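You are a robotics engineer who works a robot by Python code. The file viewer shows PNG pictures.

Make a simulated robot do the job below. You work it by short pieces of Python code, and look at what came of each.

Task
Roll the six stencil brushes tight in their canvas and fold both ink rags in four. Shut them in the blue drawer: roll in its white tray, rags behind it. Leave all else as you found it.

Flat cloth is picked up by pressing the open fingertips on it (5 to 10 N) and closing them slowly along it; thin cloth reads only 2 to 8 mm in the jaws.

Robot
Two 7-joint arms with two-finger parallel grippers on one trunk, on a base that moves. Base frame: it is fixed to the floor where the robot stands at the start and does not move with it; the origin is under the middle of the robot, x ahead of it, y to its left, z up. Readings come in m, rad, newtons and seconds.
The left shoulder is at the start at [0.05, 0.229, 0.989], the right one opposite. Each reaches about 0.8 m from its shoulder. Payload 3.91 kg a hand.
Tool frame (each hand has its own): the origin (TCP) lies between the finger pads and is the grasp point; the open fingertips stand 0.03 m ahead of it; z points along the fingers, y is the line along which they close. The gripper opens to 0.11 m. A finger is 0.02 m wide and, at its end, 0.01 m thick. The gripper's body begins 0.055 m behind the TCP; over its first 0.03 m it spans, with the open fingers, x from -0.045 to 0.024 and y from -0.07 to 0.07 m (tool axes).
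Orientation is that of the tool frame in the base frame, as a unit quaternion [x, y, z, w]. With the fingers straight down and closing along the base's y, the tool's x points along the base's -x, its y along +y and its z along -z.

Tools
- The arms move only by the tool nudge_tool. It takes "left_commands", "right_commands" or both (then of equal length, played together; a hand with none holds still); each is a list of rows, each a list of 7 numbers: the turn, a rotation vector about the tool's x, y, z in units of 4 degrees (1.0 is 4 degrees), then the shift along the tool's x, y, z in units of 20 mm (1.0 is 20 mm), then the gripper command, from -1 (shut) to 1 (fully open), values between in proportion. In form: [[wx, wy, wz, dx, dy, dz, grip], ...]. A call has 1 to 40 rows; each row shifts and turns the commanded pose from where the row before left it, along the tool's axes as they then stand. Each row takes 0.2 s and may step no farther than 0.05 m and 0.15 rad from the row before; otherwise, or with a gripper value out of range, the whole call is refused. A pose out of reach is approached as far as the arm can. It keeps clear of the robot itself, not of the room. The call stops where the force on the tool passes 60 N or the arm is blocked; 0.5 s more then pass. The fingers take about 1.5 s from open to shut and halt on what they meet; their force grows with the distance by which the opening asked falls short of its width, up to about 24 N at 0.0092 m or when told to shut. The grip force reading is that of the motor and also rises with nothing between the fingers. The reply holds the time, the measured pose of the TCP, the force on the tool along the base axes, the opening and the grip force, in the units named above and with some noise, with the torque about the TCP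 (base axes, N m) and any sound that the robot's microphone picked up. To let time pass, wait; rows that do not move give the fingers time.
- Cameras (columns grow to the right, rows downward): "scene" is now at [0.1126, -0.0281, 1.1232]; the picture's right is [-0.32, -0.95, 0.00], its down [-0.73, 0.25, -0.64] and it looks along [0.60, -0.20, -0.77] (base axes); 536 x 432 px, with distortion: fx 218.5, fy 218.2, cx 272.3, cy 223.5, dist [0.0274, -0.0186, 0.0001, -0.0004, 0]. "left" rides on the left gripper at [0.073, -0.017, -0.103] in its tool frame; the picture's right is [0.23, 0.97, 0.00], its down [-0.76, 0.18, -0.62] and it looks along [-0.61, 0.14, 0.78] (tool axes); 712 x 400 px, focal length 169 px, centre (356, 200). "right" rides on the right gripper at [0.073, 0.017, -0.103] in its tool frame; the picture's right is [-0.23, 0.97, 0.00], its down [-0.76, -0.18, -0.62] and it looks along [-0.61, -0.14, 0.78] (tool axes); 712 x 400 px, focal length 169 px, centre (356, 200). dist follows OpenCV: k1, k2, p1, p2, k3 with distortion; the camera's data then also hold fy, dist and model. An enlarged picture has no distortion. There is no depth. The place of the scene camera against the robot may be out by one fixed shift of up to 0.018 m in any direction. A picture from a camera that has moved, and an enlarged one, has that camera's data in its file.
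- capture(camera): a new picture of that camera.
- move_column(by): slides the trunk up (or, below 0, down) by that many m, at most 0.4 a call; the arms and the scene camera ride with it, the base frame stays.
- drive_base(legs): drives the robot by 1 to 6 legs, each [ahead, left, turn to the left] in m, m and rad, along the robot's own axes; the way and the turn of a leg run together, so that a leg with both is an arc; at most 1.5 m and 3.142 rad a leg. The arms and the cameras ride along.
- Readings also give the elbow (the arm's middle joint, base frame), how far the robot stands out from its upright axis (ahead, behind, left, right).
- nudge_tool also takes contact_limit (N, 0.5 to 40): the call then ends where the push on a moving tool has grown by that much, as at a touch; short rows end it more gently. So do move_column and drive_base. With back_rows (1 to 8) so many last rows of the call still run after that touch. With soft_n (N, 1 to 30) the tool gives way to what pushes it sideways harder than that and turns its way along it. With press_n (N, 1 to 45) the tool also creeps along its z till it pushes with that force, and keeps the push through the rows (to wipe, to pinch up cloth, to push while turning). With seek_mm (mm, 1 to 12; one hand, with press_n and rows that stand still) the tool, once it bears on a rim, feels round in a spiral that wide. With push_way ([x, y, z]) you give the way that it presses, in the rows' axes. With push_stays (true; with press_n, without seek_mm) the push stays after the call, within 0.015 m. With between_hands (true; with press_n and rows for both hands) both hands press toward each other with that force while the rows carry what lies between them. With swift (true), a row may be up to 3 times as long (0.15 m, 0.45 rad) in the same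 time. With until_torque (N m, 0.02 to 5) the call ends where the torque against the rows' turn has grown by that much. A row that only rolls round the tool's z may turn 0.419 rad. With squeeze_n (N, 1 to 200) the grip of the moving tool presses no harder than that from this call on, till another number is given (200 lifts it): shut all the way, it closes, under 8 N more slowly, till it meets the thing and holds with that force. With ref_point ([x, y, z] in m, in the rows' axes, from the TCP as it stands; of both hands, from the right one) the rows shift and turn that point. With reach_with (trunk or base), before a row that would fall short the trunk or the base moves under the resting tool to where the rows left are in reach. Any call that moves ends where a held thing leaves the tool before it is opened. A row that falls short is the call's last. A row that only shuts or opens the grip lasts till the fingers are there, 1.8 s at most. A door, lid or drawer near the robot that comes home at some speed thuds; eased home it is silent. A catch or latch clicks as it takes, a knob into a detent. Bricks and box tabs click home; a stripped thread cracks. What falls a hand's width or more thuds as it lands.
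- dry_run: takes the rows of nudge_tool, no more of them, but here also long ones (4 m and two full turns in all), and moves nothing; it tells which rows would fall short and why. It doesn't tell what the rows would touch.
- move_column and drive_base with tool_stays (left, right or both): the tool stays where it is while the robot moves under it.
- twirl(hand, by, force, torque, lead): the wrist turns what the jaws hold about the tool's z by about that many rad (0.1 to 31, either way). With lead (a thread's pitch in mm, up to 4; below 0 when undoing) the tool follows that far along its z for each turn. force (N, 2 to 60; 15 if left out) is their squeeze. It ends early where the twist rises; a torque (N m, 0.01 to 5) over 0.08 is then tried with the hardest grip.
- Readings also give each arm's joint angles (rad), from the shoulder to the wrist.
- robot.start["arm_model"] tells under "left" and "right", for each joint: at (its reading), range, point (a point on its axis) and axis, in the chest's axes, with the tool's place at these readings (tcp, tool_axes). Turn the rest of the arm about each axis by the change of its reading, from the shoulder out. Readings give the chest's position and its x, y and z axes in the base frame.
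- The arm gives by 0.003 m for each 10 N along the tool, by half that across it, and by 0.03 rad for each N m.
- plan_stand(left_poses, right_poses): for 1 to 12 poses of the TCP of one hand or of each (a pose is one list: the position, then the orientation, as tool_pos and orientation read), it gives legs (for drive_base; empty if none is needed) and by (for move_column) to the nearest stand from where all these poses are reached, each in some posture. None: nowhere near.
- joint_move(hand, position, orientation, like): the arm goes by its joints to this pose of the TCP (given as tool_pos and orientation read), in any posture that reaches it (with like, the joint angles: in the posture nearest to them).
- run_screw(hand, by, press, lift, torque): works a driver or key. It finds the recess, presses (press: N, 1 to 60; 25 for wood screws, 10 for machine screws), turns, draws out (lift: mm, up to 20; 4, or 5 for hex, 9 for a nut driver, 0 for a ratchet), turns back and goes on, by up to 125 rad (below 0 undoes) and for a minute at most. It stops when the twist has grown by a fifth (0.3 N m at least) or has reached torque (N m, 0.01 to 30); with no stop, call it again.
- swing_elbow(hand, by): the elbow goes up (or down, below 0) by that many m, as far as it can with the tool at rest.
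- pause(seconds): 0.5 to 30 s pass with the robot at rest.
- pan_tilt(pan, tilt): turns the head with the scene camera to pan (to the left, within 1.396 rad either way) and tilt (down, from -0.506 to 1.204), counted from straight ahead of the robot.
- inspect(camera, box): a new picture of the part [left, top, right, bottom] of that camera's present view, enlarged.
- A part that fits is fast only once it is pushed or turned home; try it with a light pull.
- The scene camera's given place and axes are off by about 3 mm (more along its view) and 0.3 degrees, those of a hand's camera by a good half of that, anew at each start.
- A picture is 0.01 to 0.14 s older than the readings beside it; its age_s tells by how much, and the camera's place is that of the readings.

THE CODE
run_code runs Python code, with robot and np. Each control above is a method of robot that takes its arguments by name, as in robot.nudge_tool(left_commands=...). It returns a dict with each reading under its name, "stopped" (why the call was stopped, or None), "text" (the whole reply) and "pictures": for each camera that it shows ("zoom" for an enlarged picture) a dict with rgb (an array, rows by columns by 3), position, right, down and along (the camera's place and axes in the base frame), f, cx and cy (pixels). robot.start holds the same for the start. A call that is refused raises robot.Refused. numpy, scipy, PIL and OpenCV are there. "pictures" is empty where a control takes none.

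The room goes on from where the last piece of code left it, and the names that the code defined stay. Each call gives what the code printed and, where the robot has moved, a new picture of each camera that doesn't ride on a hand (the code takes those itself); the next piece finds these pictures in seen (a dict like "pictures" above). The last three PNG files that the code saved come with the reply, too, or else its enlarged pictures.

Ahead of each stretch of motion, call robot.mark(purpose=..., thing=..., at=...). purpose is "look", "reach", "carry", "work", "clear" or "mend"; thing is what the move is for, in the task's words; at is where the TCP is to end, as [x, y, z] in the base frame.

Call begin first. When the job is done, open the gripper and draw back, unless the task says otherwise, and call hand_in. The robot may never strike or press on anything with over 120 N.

Request:
begin()

```text
The code runs in /workdir/runs/start0.
time_s: 0.0
left_tool_pos: [0.492, -0.0045, 0.8651]
left_orientation: [0.0, 1.0, -0.004, 0.0]
left_wrist_force: [0.0, 0.0, 0.0]
left_torque: [0.0, 0.0, 0.0]
left_finger_gap: 0.11
left_gripper_force: 0.0
left_joint angles: [1.557, 0.157, -1.333, 1.337, -1.639, 1.789, -1.97]
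left_elbow: [0.3589, 0.259, 0.9899]
right_tool_pos: [0.429, -0.3916, 0.9235]
right_orientation: [-0.002, 1.0, 0.0, 0.0]
right_wrist_force: [0.0, 0.0, 0.0]
right_torque: [0.0, 0.0, 0.0]
right_finger_gap: 0.11
right_gripper_force: 0.0
right_joint angles: [2.112, 1.213, -1.852, 1.709, -1.356, 1.772, -2.653]
right_elbow: [0.1609, -0.513, 1.0498]
trunk travel left (down, up): [-0.209, 0.294]
robot x, y, heading: [0.0007, 0.002, 0.001]
stands out: [0.54, 0.3, 0.32, 0.58]
chest position: [-0.0001, 0.0001, 0.9894]
chest axes: [[1.0, 0.0, 0.0], [0.0, 1.0, 0.0], [0.0, 0.0, 1.0]]
head pan, tilt: [-0.325, 0.883]
at 0 s; pictures: scene
```

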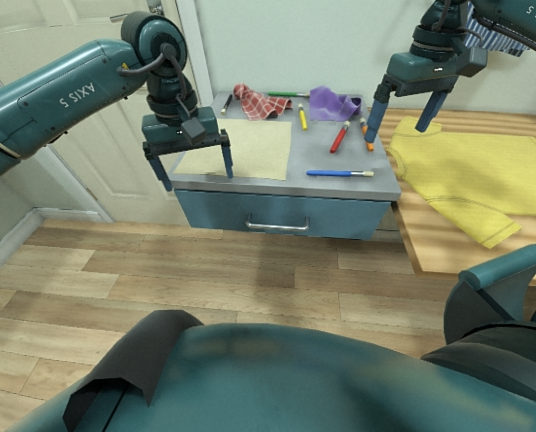

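```python
from PIL import Image
import json
print(robot.start.keys())
for k,v in robot.start.items():
    if k not in('pictures','text'): print(k, v)
def show(p,name,scale=1):
    im=Image.fromarray(p['rgb'])
    if scale!=1: im=im.resize((int(im.width*scale),int(im.height*scale)),Image.LANCZOS)
    im.save(name)
sc=robot.start['pictures']['scene']
print({k:v for k,v in sc.items() if k!='rgb'})
z=robot.inspect(camera='scene',box=[150,60,420,260])
print(z['text'])
print({k:v for k,v in z['pictures']['zoom'].items() if k!='rgb'}, z['pictures']['zoom']['rgb'].shape)
show(z['pictures']['zoom'],'z.png')
l=robot.capture(camera='left');r=robot.capture(camera='right')
show(l['pictures']['left'],'l.png',1.5);show(r['pictures']['right'],'r.png',1.5)
print({k:v for k,v in l['pictures']['left'].items() if k!='rgb'})
```

```text
dict_keys(['stopped', 'text', 'time_s', 'left_tool_pos', 'left_orientation', 'left_wrist_force', 'left_torque', 'left_finger_gap', 'left_gripper_force', 'left_joint angles', 'left_elbow', 'right_tool_pos', 'right_orientation', 'right_wrist_force', 'right_torque', 'right_finger_gap', 'right_gripper_force', 'right_joint angles', 'right_elbow', 'trunk travel left (down, up)', 'robot x, y, heading', 'stands out', 'chest position', 'chest axes', 'head pan, tilt', 'pictures', 'arm_model'])
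stopped None
time_s 0.0
left_tool_pos [0.492, -0.0045, 0.8651]
left_orientation [0.0, 1.0, -0.004, 0.0]
left_wrist_force [0.0, 0.0, 0.0]
left_torque [0.0, 0.0, 0.0]
left_finger_gap 0.11
left_gripper_force 0.0
left_joint angles [1.557, 0.157, -1.333, 1.337, -1.639, 1.789, -1.97]
left_elbow [0.3589, 0.259, 0.9899]
right_tool_pos [0.429, -0.3916, 0.9235]
right_orientation [-0.002, 1.0, 0.0, 0.0]
right_wrist_force [0.0, 0.0, 0.0]
right_torque [0.0, 0.0, 0.0]
right_finger_gap 0.11
right_gripper_force 0.0
right_joint angles [2.112, 1.213, -1.852, 1.709, -1.356, 1.772, -2.653]
right_elbow [0.1609, -0.513, 1.0498]
trunk travel left (down, up) [-0.209, 0.294]
robot x, y, heading [0.0007, 0.002, 0.001]
stands out [0.54, 0.3, 0.32, 0.58]
chest position [-0.0001, 0.0001, 0.9894]
chest axes [[1.0, 0.0, 0.0], [0.0, 1.0, 0.0], [0.0, 0.0, 1.0]]
head pan, tilt [-0.325, 0.883]
arm_model {'left': {'at': [1.55614, 0.15795, -1.33413, 1.33727, -1.63834, 1.78861, -1.971], 'range': [[-1.15192, 2.96706], [-0.40143, 2.56563], [-2.56563, 2.56563], [0.03491, 2.51327], [-2.86234, 2.86234], [-2.00713, 2.00713], [-3.00197, 3.00197]], 'point': [[0.05, 0.1646, 0.0], [0.05, 0.229, 0.0], [0.1418, 0.2436, -0.0013], [0.3592, 0.2585, 0.0002], [0.4143, 0.1799, 0.0202], [0.4919, -0.0032, 0.0656], [0.4919, -0.0036, 0.0106]], 'axis': [[0.0, -1.0, 0.0], [0.0147, 0.0, 0.9999], [-0.9875, -0.1572, 0.0145], [0.0226, -0.2316, -0.9725], [-0.3805, 0.8976, -0.2226], [0.9209, 0.3899, -0.0021], [-0.0006, 0.007, 1.0]], 'slides': [False, False, False, False, False, False, False], 'tcp': [0.492, -0.0046, -0.1244], 'tool_axes': [[-1.0, -0.0003, -0.0006], [-0.0003, 1.0, -0.007], [0.0006, -0.007, -1.0]]}, 'right': {'at': [2.11132, 1.21283, -1.85145, 1.7092, -1.35595, 1.77081, -2.65325], 'range': [[-1.15192, 2.96706], [-0.40143,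 2.56563], [-2.56563, 2.56563], [0.03491, 2.51327], [-2.86234, 2.86234], [-2.00713, 2.00713], [-3.00197, 3.00197]], 'point': [[0.05, -0.1646, 0.0], [0.05, -0.229, 0.0], [0.0779, -0.3161, 0.0168], [0.1614, -0.5126, 0.0604], [0.2528, -0.4858, 0.0836], [0.4291, -0.3915, 0.1241], [0.4291, -0.3915, 0.0691]], 'axis': [[0.0, -1.0, 0.0], [0.5145, 0.0, -0.8575], [0.3004, -0.9366, 0.1802], [-0.272, 0.097, 0.9574], [0.864, 0.4626, 0.1986], [-0.4719, 0.8816, -0.0006], [0.0002, -0.0006, -1.0]], 'slides': [False, False, False, False, False, False, False], 'tcp': [0.4291, -0.3916, -0.0659], 'tool_axes': [[-1.0, -0.0031, -0.0002], [-0.0031, 1.0, -0.0006], [0.0002, -0.0006, -1.0]]}}
{'position': array([ 0.1126, -0.0281,  1.1232]), 'right': array([-0.3193, -0.9477,  0.    ]), 'down': array([-0.7318,  0.2466, -0.6354]), 'along': array([ 0.6021, -0.2029, -0.7722]), 'f': 218.5, 'cx': 272.3, 'cy': 223.5, 'fy': 218.2, 'dist': array([ 0.0274, -0.0186,  0.0001, -0.0004,  0.    ]), 'model': 'radial', 'age_s': 0.024}
2.00 times; it has an f, cx and cy of its own
{'position': array([ 0.1126, -0.0281,  1.1232]), 'right': array([-0.3193, -0.9477,  0.    ]), 'down': array([-0.7318,  0.2466, -0.6354]), 'along': array([ 0.6021, -0.2029, -0.7722]), 'f': 437.2, 'cx': 242.6, 'cy': 342.9, 'age_s': 0.024} (434, 536, 3)
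{'position': array([ 0.4191, -0.0207,  0.968 ]), 'right': array([-0.2256,  0.9742, -0.0057]), 'down': array([0.7619, 0.1801, 0.622 ]), 'along': array([ 0.6071,  0.136 , -0.7829]), 'f': 168.9, 'cx': 356.0, 'cy': 200.0, 'age_s': 0.024}
at 0 s; pictures: z.png, l.png, r.png
```

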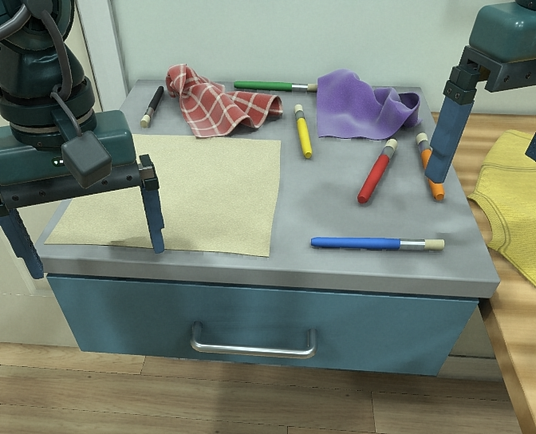

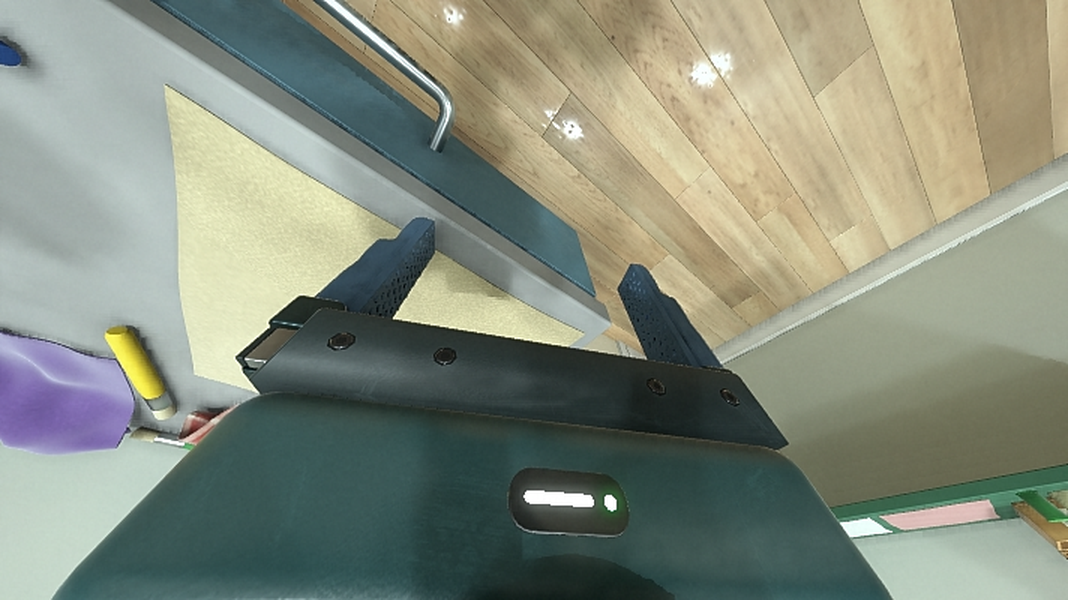

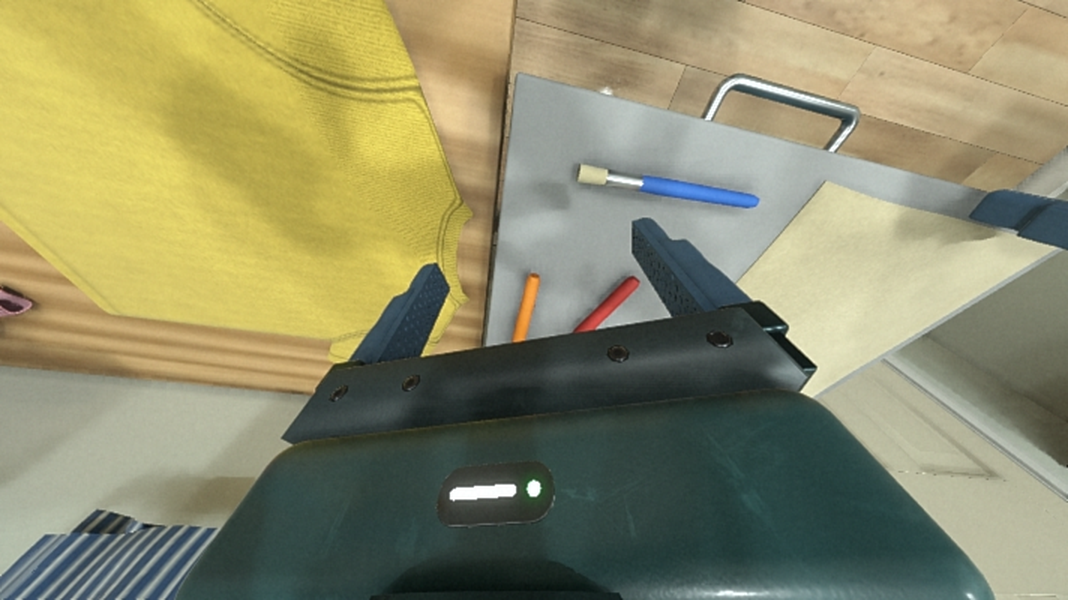

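```python
import cv2
def ray(p,u,v):
    if 'dist' in p:
        K=np.array([[p['f'],0,p['cx']],[0,p.get('fy',p['f']),p['cy']],[0,0,1]])
        x,y=cv2.undistortPoints(np.array([[[u,v]]],float),K,np.array(p['dist'],float))[0,0]
    else:
        x=(u-p['cx'])/p['f'];y=(v-p['cy'])/p.get('fy',p['f'])
    d=np.array(p['along'])+x*np.array(p['right'])+y*np.array(p['down'])
    return np.array(p['position'],float),d/np.linalg.norm(d)
def onz(p,u,v,z):
    o,d=ray(p,u,v);return o+d*(z-o[2])/d[2]
def proj(p,X):
    X=np.atleast_2d(X)-p['position']
    c=np.stack([X@p['right'],X@p['down'],X@p['along']],1)
    x=c[:,0]/c[:,2];y=c[:,1]/c[:,2]
    if 'dist' in p:
        k1,k2,p1,p2,k3=p['dist'];r2=x*x+y*y;s=1+k1*r2+k2*r2*r2+k3*r2**3
        x,y=x*s+2*p1*x*y+p2*(r2+2*x*x),y*s+p1*(r2+2*y*y)+2*p2*x*y
    return np.stack([p['cx']+p['f']*x,p['cy']+p.get('fy',p['f'])*y],1)
def tri(*obs):
    A=np.zeros((3,3));b=np.zeros(3);R=[]
    for p,u,v in obs:
        o,d=ray(p,u,v);M=np.eye(3)-np.outer(d,d);A+=M;b+=M@o;R.append((o,M))
    X=np.linalg.solve(A,b)
    return X,[round(float(np.linalg.norm(M@(X-o))),4) for o,M in R]
def zoom(cam,box,name=None,scale=1):
    z=robot.inspect(camera=cam,box=box)['pictures']['zoom']
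    if name: show(z,name,scale)
    return z
L0=l['pictures']['left'];R0=r['pictures']['right']
np.set_printoptions(precision=4,suppress=True)
zA=zoom('scene',[210,75,310,155],'a.png',2)
zB=zoom('scene',[295,75,395,155],'b.png',2)
zC=zoom('scene',[165,110,410,250],'c.png',2)
```

```text
at 0 s; pictures: a.png, b.png, c.png
```

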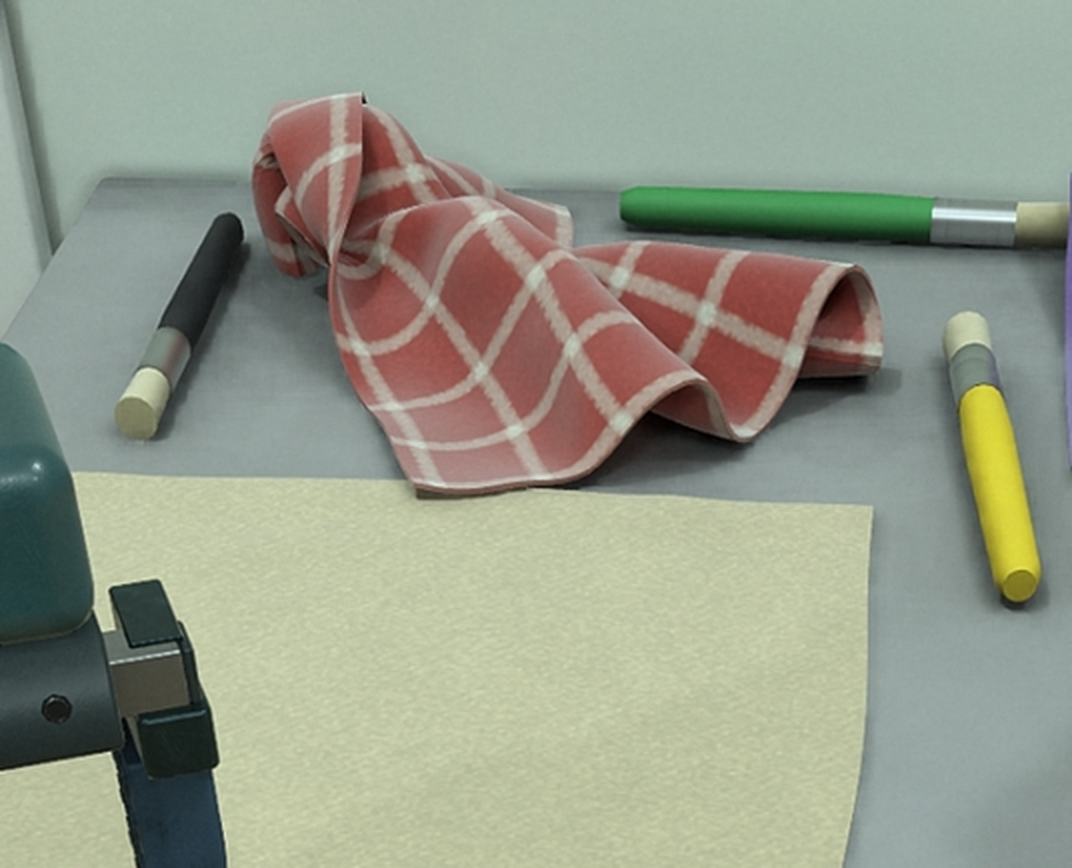

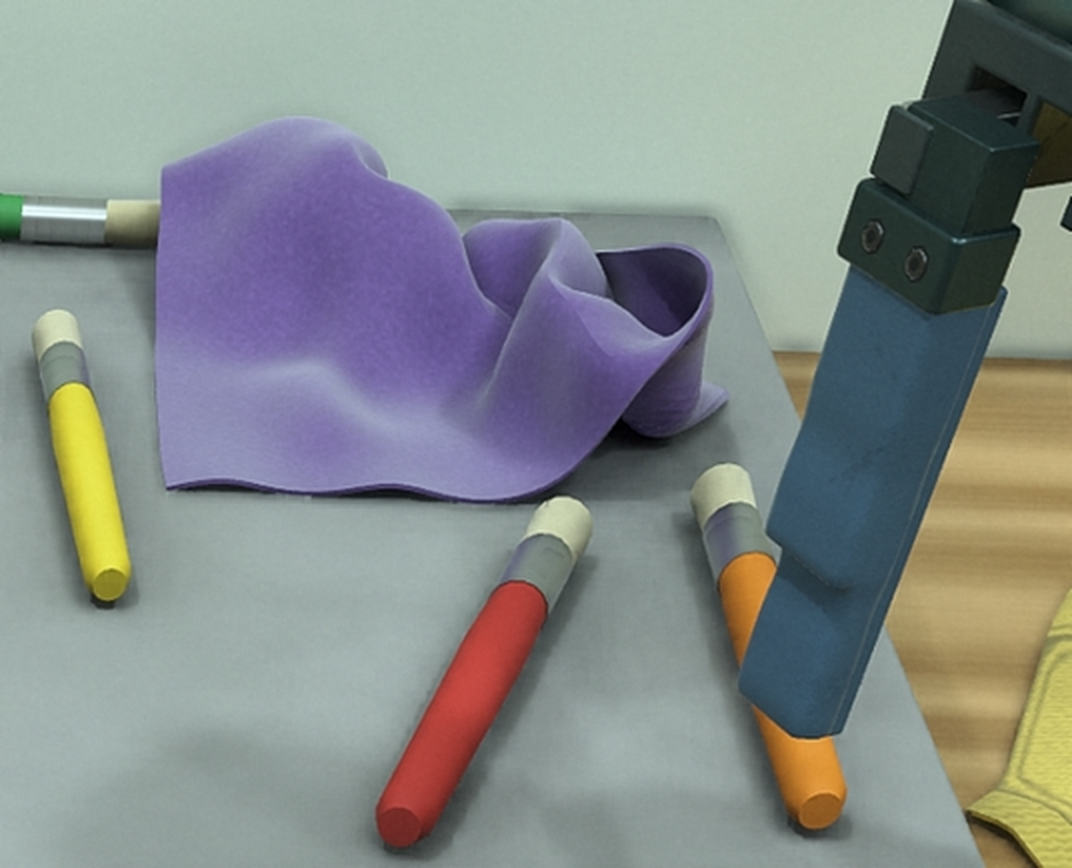

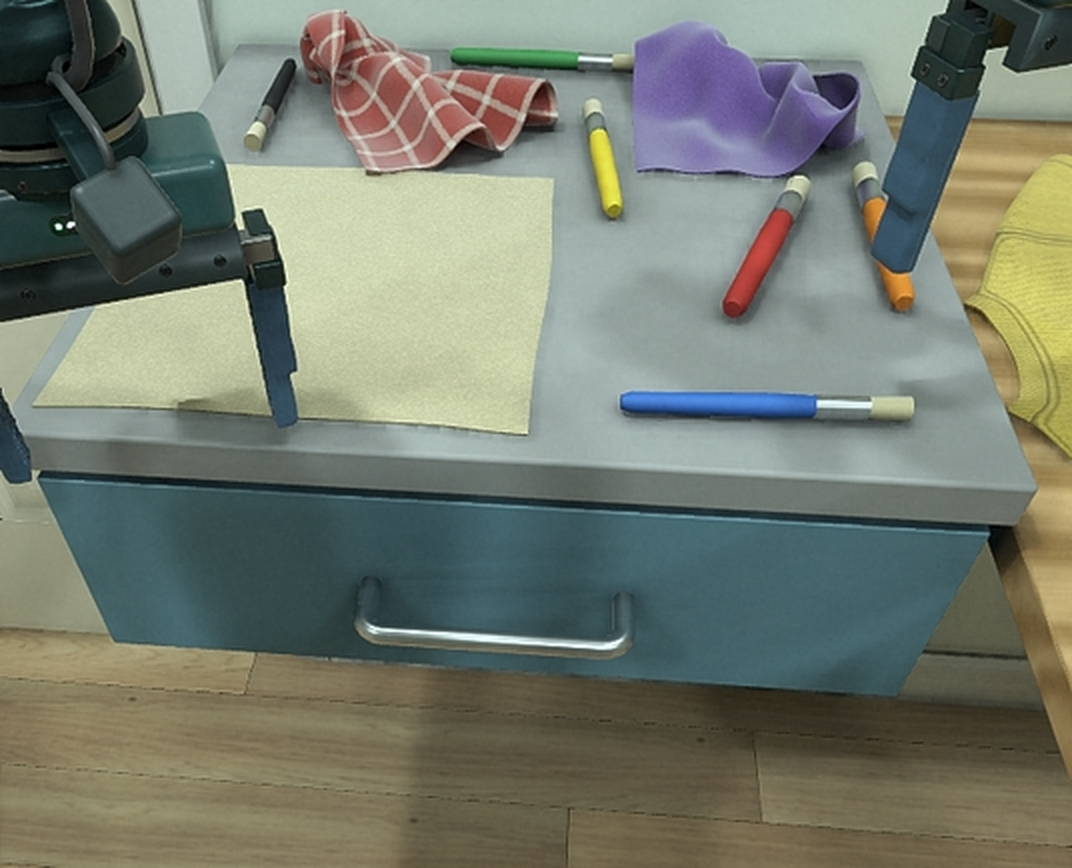

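```python
def Z(p,u,v,s=2): return (p,(u+.5)/s-.5,(v+.5)/s-.5)
print('canvas NR',tri(Z(zC,528,434),Z(L0,165,85,1.5),Z(R0,826,181,1.5)))
print('canvas NL',tri(Z(zC,33,406),Z(L0,583,334,1.5)))
print('canvas FR',tri(Z(zC,554,179),Z(L0,194,373,1.5)))
print('top NR',tri(Z(zC,1036,490),Z(R0,518,73,1.5)))
print('blue tail',tri(Z(zC,621,402),Z(R0,759,201,1.5)))
print('blue tip',tri(Z(zC,913,408),Z(R0,578,173,1.5)))
print('handle L',tri(Z(zC,366,630),Z(L0,446,100,1.5),Z(R0,854,111,1.5)))
print('handle R',tri(Z(zC,619,648),Z(R0,732,79,1.5)))
print('handle L root',tri(Z(zC,371,584),Z(L0,437,148,1.5)))
zl=zoom('left',[80,20,440,260],'a.png',1.5)
zr=zoom('right',[320,20,712,280],'b.png',1.5)
print(zl['rgb'].shape,zr['rgb'].shape)
```

```text
canvas NR (array([ 0.4509, -0.1739,  0.8253]), [0.0033, 0.0029, 0.0014])
canvas NL (array([0.5695, 0.0577, 0.8093]), [0.0002, 0.0002])
canvas FR (array([ 0.6721, -0.2726,  0.8323]), [0.0018, 0.0018])
top NR (array([ 0.3425, -0.3812,  0.8194]), [0.0002, 0.0002])
blue tail (array([ 0.4546, -0.2211,  0.8279]), [0.0009, 0.0009])
blue tip (array([ 0.4039, -0.3534,  0.8283]), [0.0007, 0.0007])
handle L (array([ 0.4343, -0.0821,  0.7292]), [0.0036, 0.0034, 0.0007])
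handle R (array([ 0.3824, -0.2002,  0.7277]), [0.0011, 0.0011])
handle L root (array([ 0.468 , -0.0914,  0.7263]), [0.0017, 0.0017])
(400, 712, 3) (400, 712, 3)
at 0 s; pictures: a.png, b.png
```

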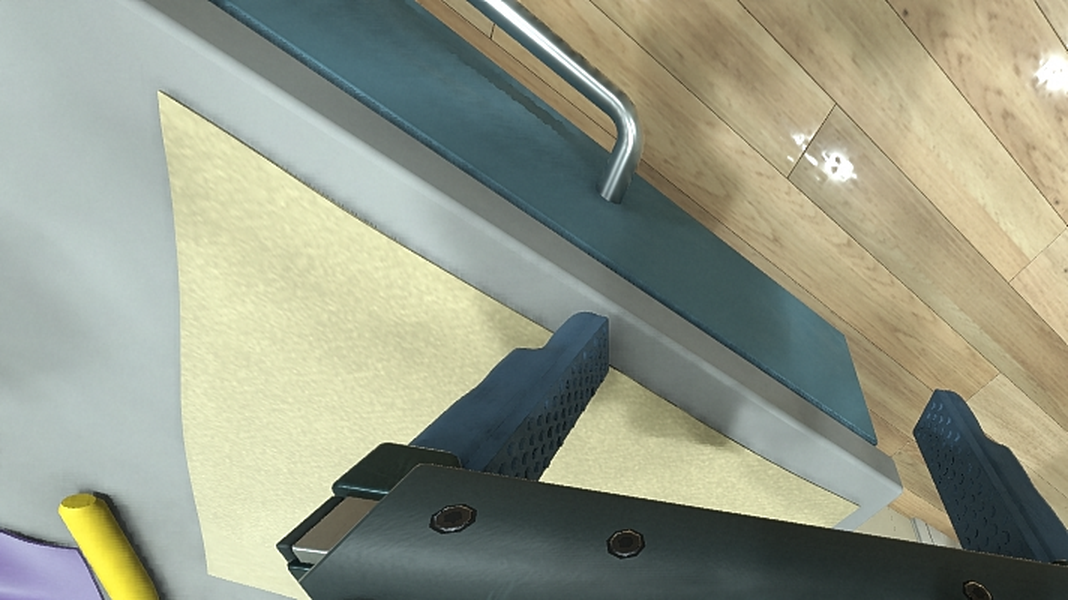

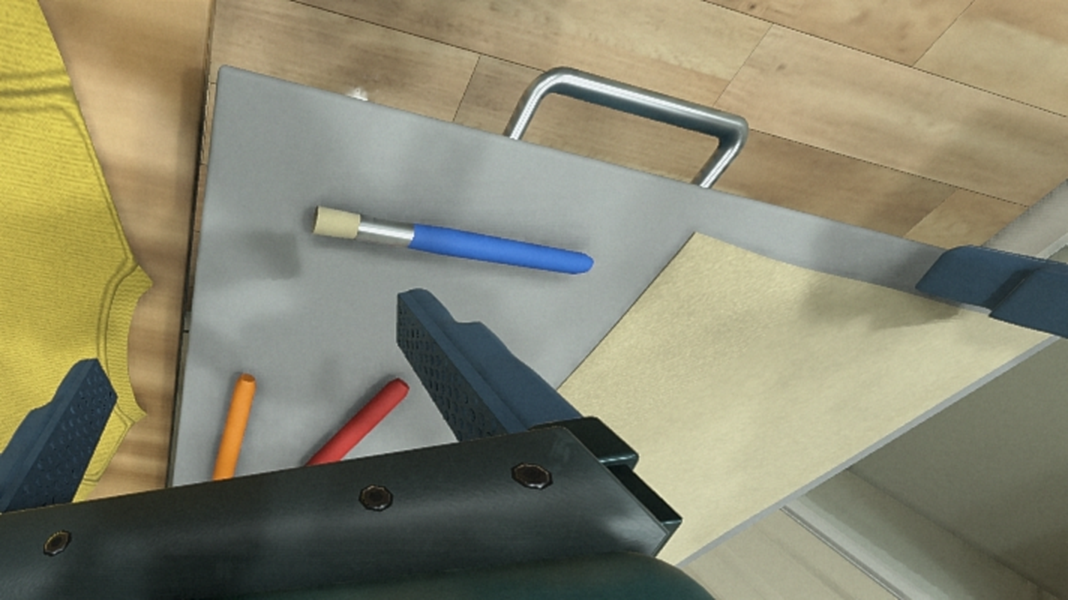

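```python
from scipy.spatial.transform import Rotation as Rot
from PIL import ImageDraw
def fingerpts(pos,q,gap):
    R=Rot.from_quat(q).as_matrix();out=[]
    for s in(-1,1):
        out.append([np.array(pos)+R@np.array([x,s*(gap/2+t),0.03]) for x,t in[(-.01,0),(.01,0),(.01,.01),(-.01,.01)]])
    return np.array(out)
def overlay(p,polys,name,scale=2,pts=None):
    im=Image.fromarray(p['rgb']).resize((p['rgb'].shape[1]*scale,p['rgb'].shape[0]*scale),Image.LANCZOS)
    d=ImageDraw.Draw(im)
    for P in polys:
        uv=(proj(p,P)+.5)*scale-.5
        d.line([tuple(x) for x in uv]+[tuple(uv[0])],fill=(255,0,0),width=1)
    if pts is not None:
        for u,v in (proj(p,pts)+.5)*scale-.5: d.ellipse([u-3,v-3,u+3,v+3],outline=(255,0,255))
    im.save(name)
s=robot.start
FL=fingerpts(s['left_tool_pos'],s['left_orientation'],.11);FR=fingerpts(s['right_tool_pos'],s['right_orientation'],.11)
z1=zoom('scene',[150,130,250,210]);overlay(z1,FL,'a.png')
z2=zoom('scene',[350,85,450,165]);overlay(z2,FR,'b.png')
overlay(L0,FL,'c.png')
```

```text
at 0 s; pictures: a.png, b.png, c.png
```

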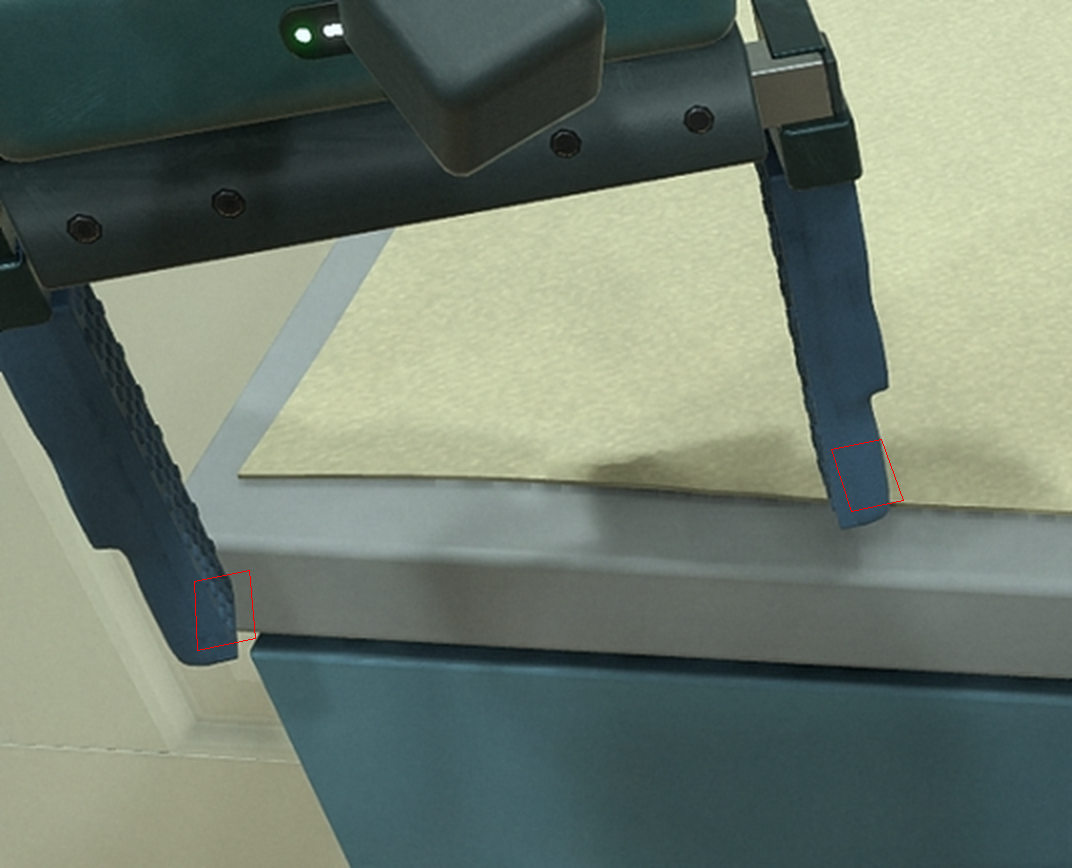

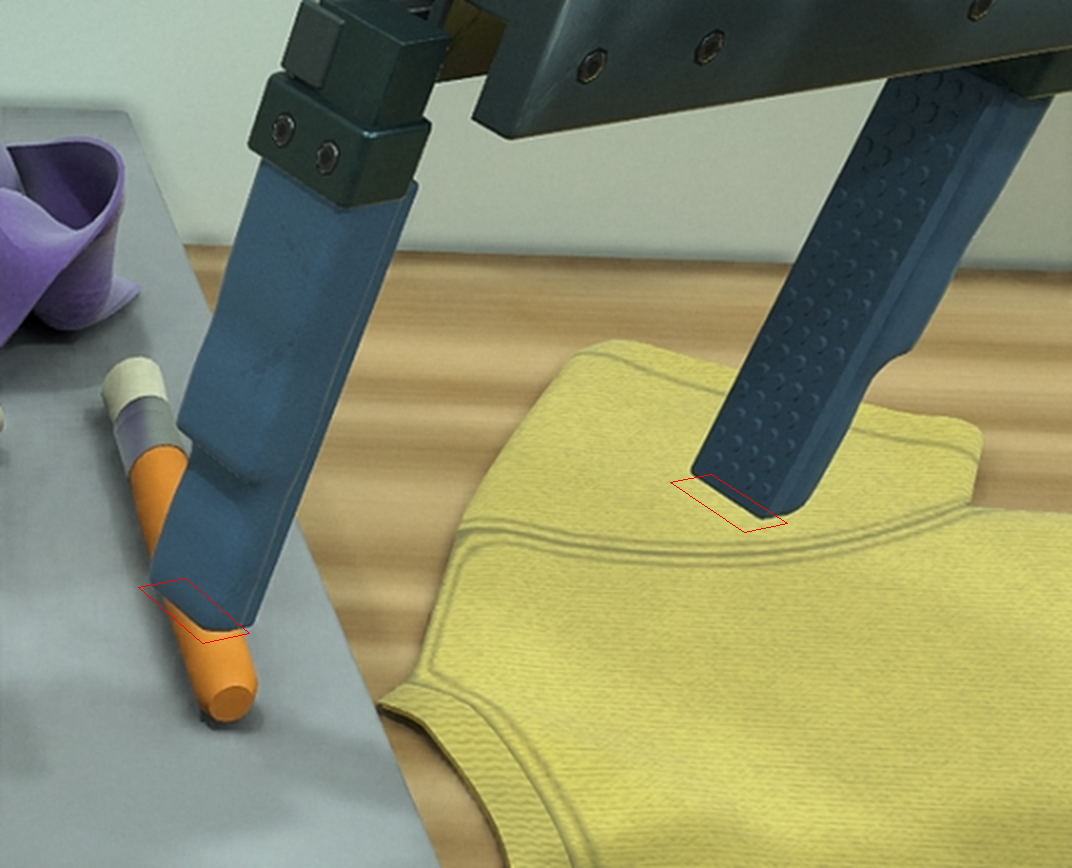

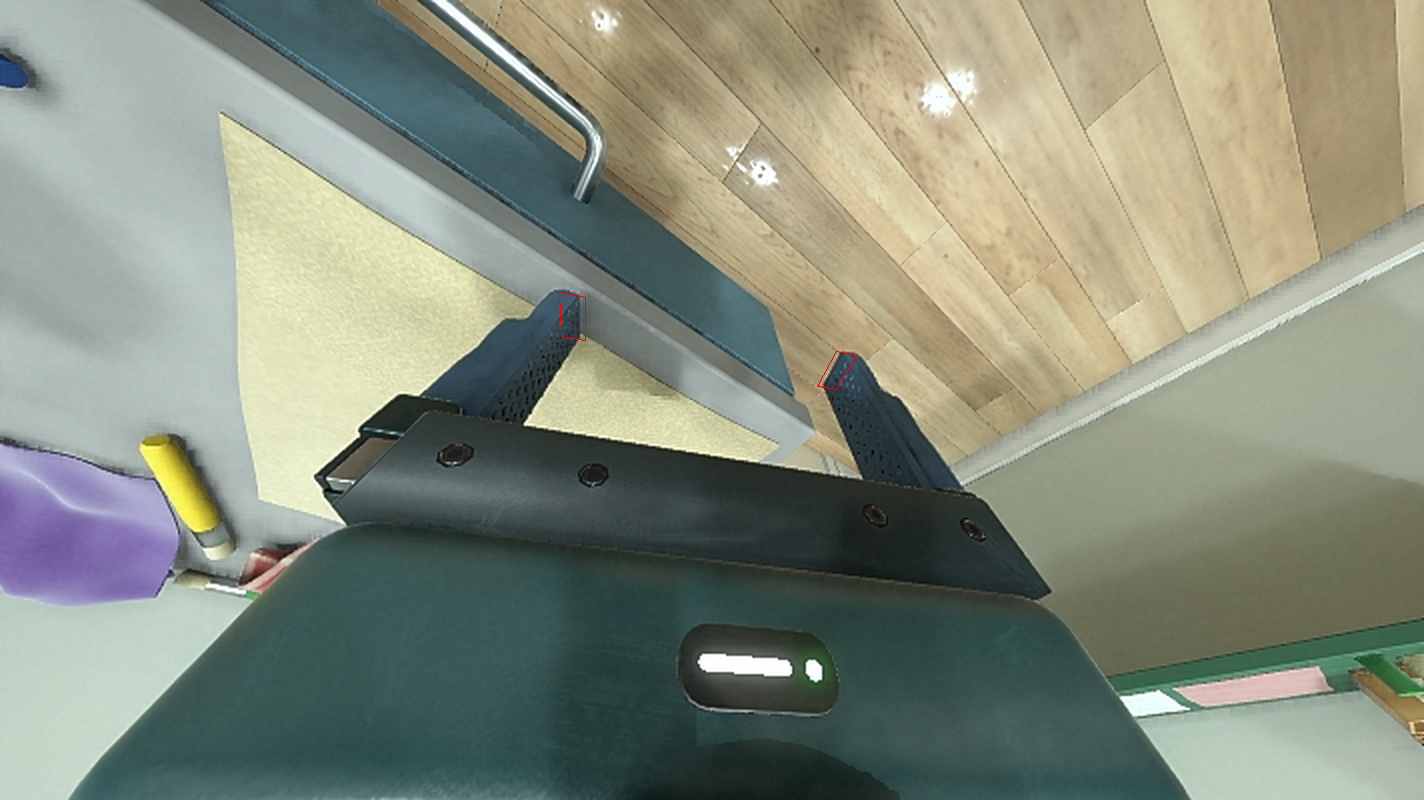

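```python
from scipy.optimize import least_squares
def sh(p,d):
    q=dict(p);q['position']=np.array(p['position'])+d;return q
fo=[(z1,FL[0][1],(838,527)),(z1,FL[1][1],(237,657)),(z2,FR[1][1],(250,626)),(z2,FR[0][0],(692,470)),(z2,FR[0][1],(766,517))]
print(FL,FR)
feats=[[Z(zC,528,434),Z(zl,158,91,1.5),Z(zr,696,232,1.5)],
[Z(z1,238,476),Z(zl,859,506,1.5),Z(zr,1060,337,1.5)],
[Z(zA,873,507),Z(zl,208,574,1.5)],
[Z(zC,1036,490),Z(zr,221,66,1.5)],
[Z(zC,621,402),Z(zr,593,264,1.5)],
[Z(zC,913,408),Z(zr,314,219,1.5)],
[Z(zB,399,826),Z(zr,404,384,1.5)],
[Z(zB,819,811),Z(zr,247,377,1.5)],
[Z(zB,109,583),Z(zl,77,501,1.5)],
[Z(z1,252,652),Z(zl,875,445,1.5)],
]
def res(d):
    r=[]
    for p,X,(u,v) in fo:
        o,dd=ray(*Z(sh(p,d),u,v));r+=list((np.eye(3)-np.outer(dd,dd))@(X-o))
    for f in feats:
        f2=[(sh(f[0][0],d),)+f[0][1:]]+f[1:]
        X,_=tri(*f2)
        for p,u,v in f2:
            o,dd=ray(p,u,v);r+=list((np.eye(3)-np.outer(dd,dd))@(X-o))
    return np.array(r)
o=least_squares(res,np.zeros(3));D0=o.x;print(D0,np.abs(o.fun).max(),o.fun[:15].reshape(-1,3))
for f in feats: print(tri(*([(sh(f[0][0],D0),)+f[0][1:]]+f[1:])))
```

```text
[[[ 0.502  -0.0597  0.8355]
  [ 0.482  -0.0597  0.8355]
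  [ 0.482  -0.0697  0.8356]
  [ 0.502  -0.0697  0.8356]]

 [[ 0.502   0.0503  0.8347]
  [ 0.482   0.0503  0.8347]
  [ 0.482   0.0603  0.8346]
  [ 0.502   0.0603  0.8346]]] [[[ 0.4392 -0.4466  0.8935]
  [ 0.4192 -0.4466  0.8935]
  [ 0.4193 -0.4566  0.8935]
  [ 0.4393 -0.4566  0.8935]]

 [[ 0.4388 -0.3366  0.8935]
  [ 0.4188 -0.3366  0.8935]
  [ 0.4187 -0.3266  0.8935]
  [ 0.4387 -0.3266  0.8935]]]
[ 0.0046 -0.0029 -0.0016] 0.0037163580808255575 [[ 0.0004 -0.0006  0.0006]
 [ 0.0006 -0.0003  0.0007]
 [-0.002  -0.0004 -0.0021]
 [-0.0003  0.0015 -0.0032]
 [-0.001   0.0013 -0.0036]]
(array([ 0.4509, -0.1745,  0.8263]), [0.0022, 0.002, 0.0011])
(array([0.5589, 0.0531, 0.8219]), [0.0036, 0.0015, 0.0048])
(array([ 0.6766, -0.2757,  0.8309]), [0.002, 0.002])
(array([ 0.3436, -0.3807,  0.8214]), [0.001, 0.001])
(array([ 0.4548, -0.2218,  0.8296]), [0.0005, 0.0005])
(array([ 0.4041, -0.353 ,  0.8299]), [0.0004, 0.0004])
(array([ 0.5074, -0.311 ,  0.8298]), [0.0, 0.0])
(array([ 0.4825, -0.4025,  0.8291]), [0.0011, 0.0011])
(array([ 0.617 , -0.2897,  0.8368]), [0.0018, 0.0018])
(array([0.5429, 0.0619, 0.7867]), [0.0011, 0.0011])
at 0 s; pictures: none, as the robot has not moved
```

```python
ZT=0.822
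zCs=sh(zC,D0)
for n,(u,v) in dict(NR=(1036,490),FR=(861,61),FL=(238,45),Nmid=(40,437)).items(): print(n,onz(*Z(zCs,u,v),ZT))
print('NL',onz(*Z(zl,893,458,1.5),ZT), onz(*Z(zr,221,66,1.5),ZT), onz(*Z(zr,930,244,1.5),ZT))
```

```text
NR [ 0.3438 -0.3793  0.822 ]
FR [ 0.7918 -0.5791  0.822 ]
FL [ 0.9783 -0.1255  0.822 ]
Nmid [0.5273 0.0487 0.822 ]
NL [0.5244 0.0573 0.822 ] [ 0.3428 -0.3812  0.822 ] [ 0.4863 -0.0551  0.822 ]
at 0 s; pictures: none, as the robot has not moved
```

```python
TH=-0.41
EA=np.array([np.cos(TH),np.sin(TH),0]);EB=np.array([-np.sin(TH),np.cos(TH),0]);EZ=np.array([0,0,1.])
O=np.array([0.3435,-0.380,0])+0.245*EB
def W(a,b,z): return O+a*EA+b*EB+z*EZ
def C(X):
    X=np.array(X)-O;return np.array([X@EA,X@EB,X[2]])
def ortho(p,name,z=None,ar=(-0.05,0.53),br=(-0.29,0.29),ppm=1800,grid=0.05,marks=None):
    z=ZT if z is None else z
    H=int((ar[1]-ar[0])*ppm);Wd=int((br[1]-br[0])*ppm)
    aa=ar[1]-np.arange(H)/ppm;bb=br[1]-np.arange(Wd)/ppm
    A,B=np.meshgrid(aa,bb,indexing='ij')
    X=O+A.reshape(-1,1)*EA+B.reshape(-1,1)*EB+z*EZ
    uv=proj(p,X).astype(np.float32).reshape(H,Wd,2)
    uv[((X-p['position'])@p['along']).reshape(H,Wd)<0.01]=-1
    im=Image.fromarray(cv2.remap(p['rgb'],uv[...,0],uv[...,1],cv2.INTER_CUBIC))
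    d=ImageDraw.Draw(im,'RGBA')
    if grid:
        for a in np.arange(np.ceil(ar[0]/grid)*grid,ar[1],grid):
            y=(ar[1]-a)*ppm;d.line([0,y,Wd,y],fill=(0,0,0,60));d.text((2,y),'%.2f'%a,fill=(255,0,0,255))
        for b in np.arange(np.ceil(br[0]/grid)*grid,br[1],grid):
            x=(br[1]-b)*ppm;d.line([x,0,x,H],fill=(0,0,0,60));d.text((x+2,2),'%.2f'%b,fill=(255,0,0,255))
    if marks is not None:
        for a,b in marks:
            x=(br[1]-b)*ppm;y=(ar[1]-a)*ppm;d.ellipse([x-4,y-4,x+4,y+4],outline=(255,0,255,255),width=2)
    im.save(name);return im
ortho(zCs,'a.png');print(O, C([0,0,0]))
```

```text
[ 0.4412 -0.1553  0.    ] [-0.4665 -0.0334  0.    ]
at 0 s; pictures: a.png
```

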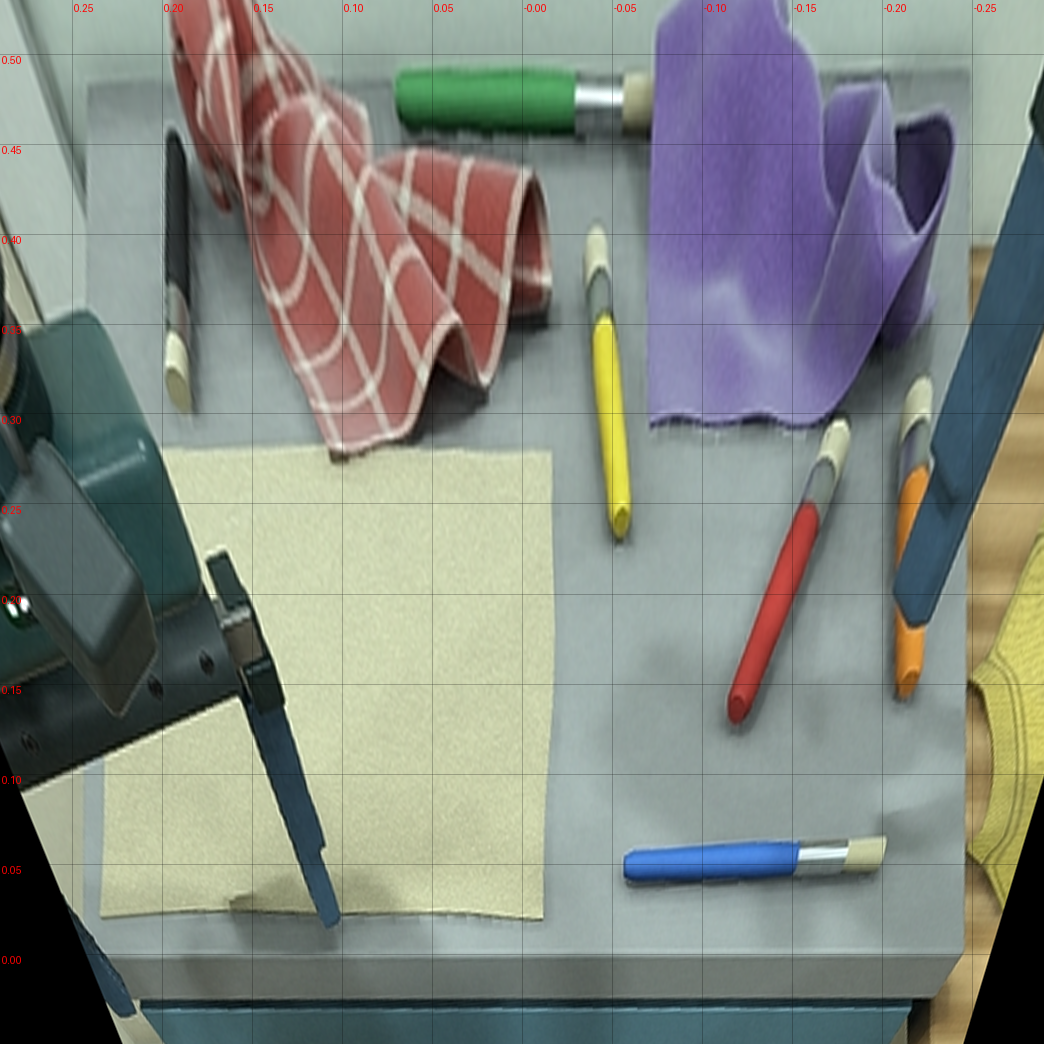

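```python
X,e=tri(Z(sh(z2,D0),380,706),Z(zr,152,287,1.5));print('shirt',X,e,C(X))
scs=sh(sc,D0)
for zz in (0.74,0.77,0.79):
    print(zz,C(onz(scs,418,272,zz)),C(onz(scs,392,205,zz)),C(onz(scs,460,274,zz)),C(onz(scs,385,109,zz)))
print('wall foot',C(onz(scs,385,238,0)),C(onz(scs,130,223,0)),C(onz(scs,45,218,0)),C(onz(scs,3,262,0)))
print('handle',C([0.4343,-0.0821,0.7292]),C([0.3824,-0.2002,0.7277]))
zoom('scene',[330,160,536,330],'a.png',2)
AM=robot.start['arm_model']
def fk(hand,q,full=False):
    m=AM[hand];R=np.eye(3);t=np.zeros(3);P=[];A=[]
    for i in range(7):
        ax=np.array(m['axis'][i]);ax=ax/np.linalg.norm(ax);p=np.array(m['point'][i])
        P.append(R@p+t);A.append(R@ax)
        Ri=Rot.from_rotvec(ax*(q[i]-m['at'][i])).as_matrix()
        t=R@(p-Ri@p)+t;R=R@Ri
    tcp=R@np.array(m['tcp'])+t;Rt=R@np.array(m['tool_axes']).T
    return (tcp,Rt,np.array(P),np.array(A)) if full else (tcp,Rt)
print(fk('left',robot.start['left_joint angles']))
```

```text
shirt [ 0.4271 -0.416   0.8523] [0.0225, 0.0225] [ 0.091  -0.2447  0.8523]
0.74 [-0.1293 -0.2743  0.74  ] [ 0.0485 -0.2717  0.74  ] [-0.1267 -0.3516  0.74  ] [ 0.5838 -0.3795  0.74  ]
0.77 [-0.1463 -0.2539  0.77  ] [ 0.0175 -0.2515  0.77  ] [-0.144  -0.3252  0.77  ] [ 0.5107 -0.3508  0.77  ]
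0.79 [-0.1577 -0.2403  0.79  ] [-0.0032 -0.2381  0.79  ] [-0.1555 -0.3075  0.79  ] [ 0.4619 -0.3317  0.79  ]
wall foot [ 0.5155 -0.651   0.    ] [0.4975 0.9996 0.    ] [0.4911 1.5905 0.    ] [0.1511 1.5974 0.    ]
handle [-0.0355  0.0644  0.7292] [-0.036  -0.0646  0.7277]
(array([ 0.4921, -0.005 , -0.1237]), array([[-1.    , -0.0008,  0.002 ],
       [-0.0008,  1.    , -0.0075],
       [-0.002 , -0.0075, -1.    ]]))
at 0 s; pictures: a.png
```

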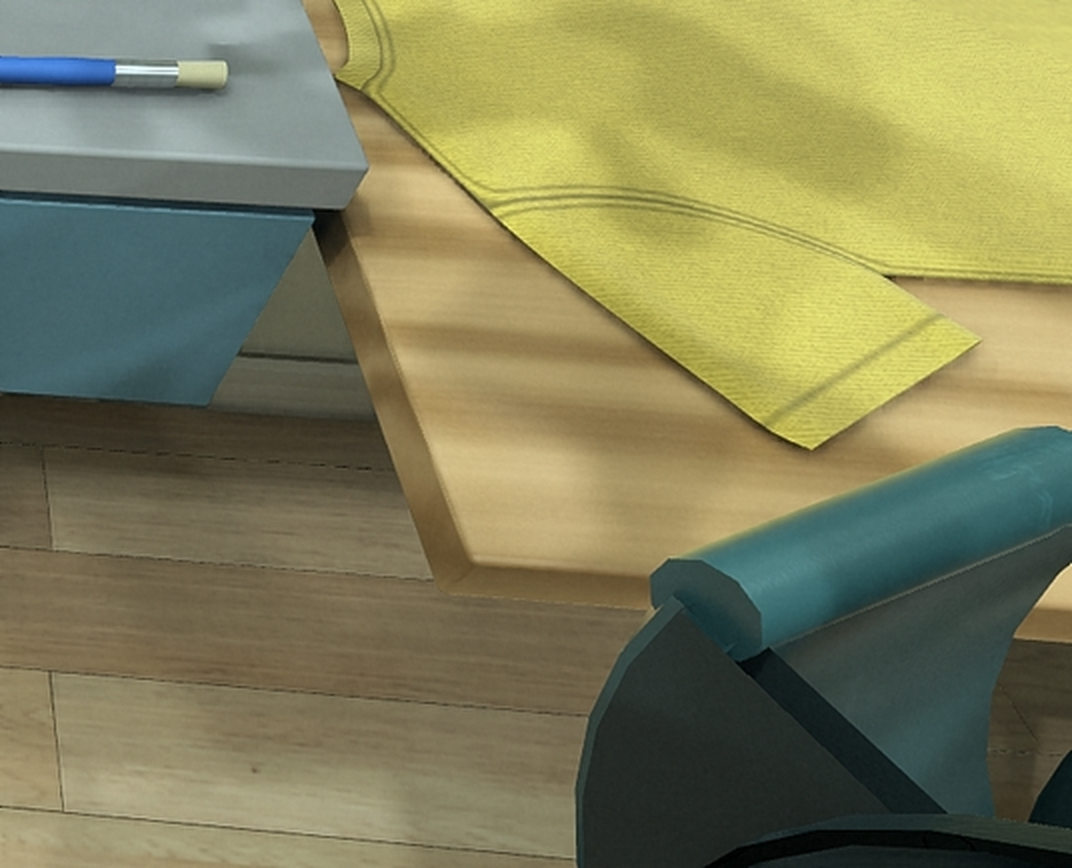

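```python
def brief(r):
    s='t=%.1f stop=%s'%(r['time_s'],r['stopped'])
    for h in('left','right'):
        if h+'_tool_pos' in r:
            s+='\n %s C=%s F=%s gap=%.4f gf=%.1f q=%s'%(h[0],C(r[h+'_tool_pos']),np.round([np.dot(r[h+'_wrist_force'],e) for e in(EA,EB,EZ)],1),r[h+'_finger_gap'],r[h+'_gripper_force'],np.round(r[h+'_joint angles'],2))
    print(s)
ST=dict(robot.start)
def upd(r,pr=True):
    for k,v in r.items():
        if k!='pictures': ST[k]=v
    if pr: brief(ST)
    return r
tgt=W(-0.265,0.03,0)
robot.mark(purpose='reach',thing='stencil brushes',at=list(map(float,tgt+0.492*EA+[0,0,1.065])))
r=upd(robot.move_column(by=0.2))
x0,y0,h0=ST['robot x, y, heading']
dth=TH-h0
d=np.array([tgt[0]-x0,tgt[1]-y0]);d=np.array([[np.cos(h0),np.sin(h0)],[-np.sin(h0),np.cos(h0)]])@d
V=np.array([[np.sin(dth),-(1-np.cos(dth))],[1-np.cos(dth),np.sin(dth)]])/dth
leg=np.linalg.solve(V,d);print(d,leg)
r=upd(robot.drive_base(legs=[[float(leg[0]),float(leg[1]),float(dth)]]));print(r['text'])
r=upd(robot.pan_tilt(pan=0.0,tilt=0.93),False)
print(C(list(ST['robot x, y, heading'][:2])+[0]))
```

```text
t=3.1 stop=None
 l C=[-0.0132  0.1587  1.0642] F=[-0.1  0.2 -0.5] gap=0.1100 gf=0.0 q=[ 1.56  0.16 -1.34  1.34 -1.63  1.79 -1.97]
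 r C=[ 0.0835 -0.2214  1.1232] F=[ 0.2 -0.1  0. ] gap=0.1100 gf=0.1 q=[ 2.13  1.21 -1.87  1.7  -1.35  1.77 -2.66]
[ 0.2094 -0.0244] [0.2114 0.019 ]
t=5.1 stop=None
 l C=[0.227  0.025  1.0645] F=[0.3 0.3 0. ] gap=0.1100 gf=0.1 q=[ 1.56  0.16 -1.34  1.33 -1.63  1.79 -1.97]
 r C=[ 0.1656 -0.362   1.1232] F=[-0.1  0.1 -0.1] gap=0.1100 gf=0.0 q=[ 2.13  1.21 -1.87  1.7  -1.35  1.77 -2.66]
time_s: 5.1
left_tool_pos: [0.6593, -0.2229, 1.0645]
left_orientation: [0.202, 0.979, -0.004, -0.001]
left_wrist_force: [0.4, 0.1, 0.0]
left_torque: [-0.01, 0.05, 0.0]
left_finger_gap: 0.11
left_gripper_force: 0.1
left_joint angles: [1.564, 0.157, -1.337, 1.333, -1.632, 1.789, -1.972]
left_elbow: [0.641, 0.0711, 1.1893]
right_tool_pos: [0.4487, -0.5533, 1.1232]
right_orientation: [0.2, 0.98, 0.0, 0.0]
right_wrist_force: [-0.1, 0.1, -0.1]
right_torque: [-0.02, -0.01, -0.02]
right_finger_gap: 0.11
right_gripper_force: 0.0
right_joint angles: [2.129, 1.208, -1.868, 1.705, -1.349, 1.772, -2.655]
right_elbow: [0.1548, -0.5582, 1.2489]
trunk travel left (down, up): [-0.407, 0.096]
robot x, y, heading: [0.2057, -0.0229, -0.407]
stands out: [0.54, 0.3, 0.32, 0.58]
chest position: [0.2093, -0.0238, 1.1866]
chest axes: [[0.9184, -0.3956, -0.0005], [0.3956, 0.9184, 0.0001], [0.0004, -0.0003, 1.0]]
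head pan, tilt: [-0.325, 0.883]
[-0.2683  0.0278  0.    ]
at 6 s; pictures: scene
```

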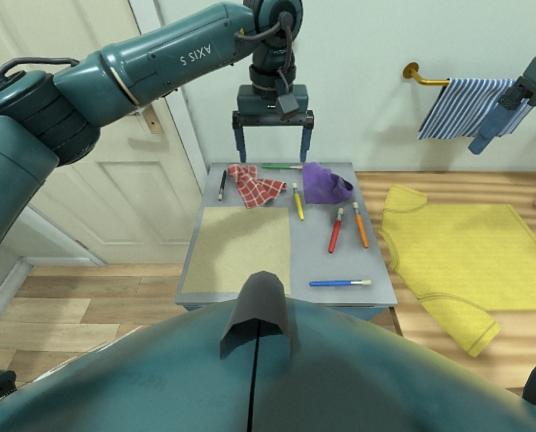

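```python
def rotz(t): return Rot.from_euler('z',t).as_matrix()
DS=D0.copy()   # scene shift in robot axes
def fix(p): return sh(p,rotz(ST['robot x, y, heading'][2])@DS)
def szoom(box,name=None,scale=2): 
    z=fix(zoom('scene',box,name,scale));return z
zD=szoom([170,140,400,325],'a.png')
ortho(zD,'b.png')
zE=szoom([215,150,360,215],'c.png')
L1=robot.capture(camera='left')['pictures']['left'];R1=robot.capture(camera='right')['pictures']['right']
```

```text
at 6 s; pictures: a.png, b.png, c.png
```

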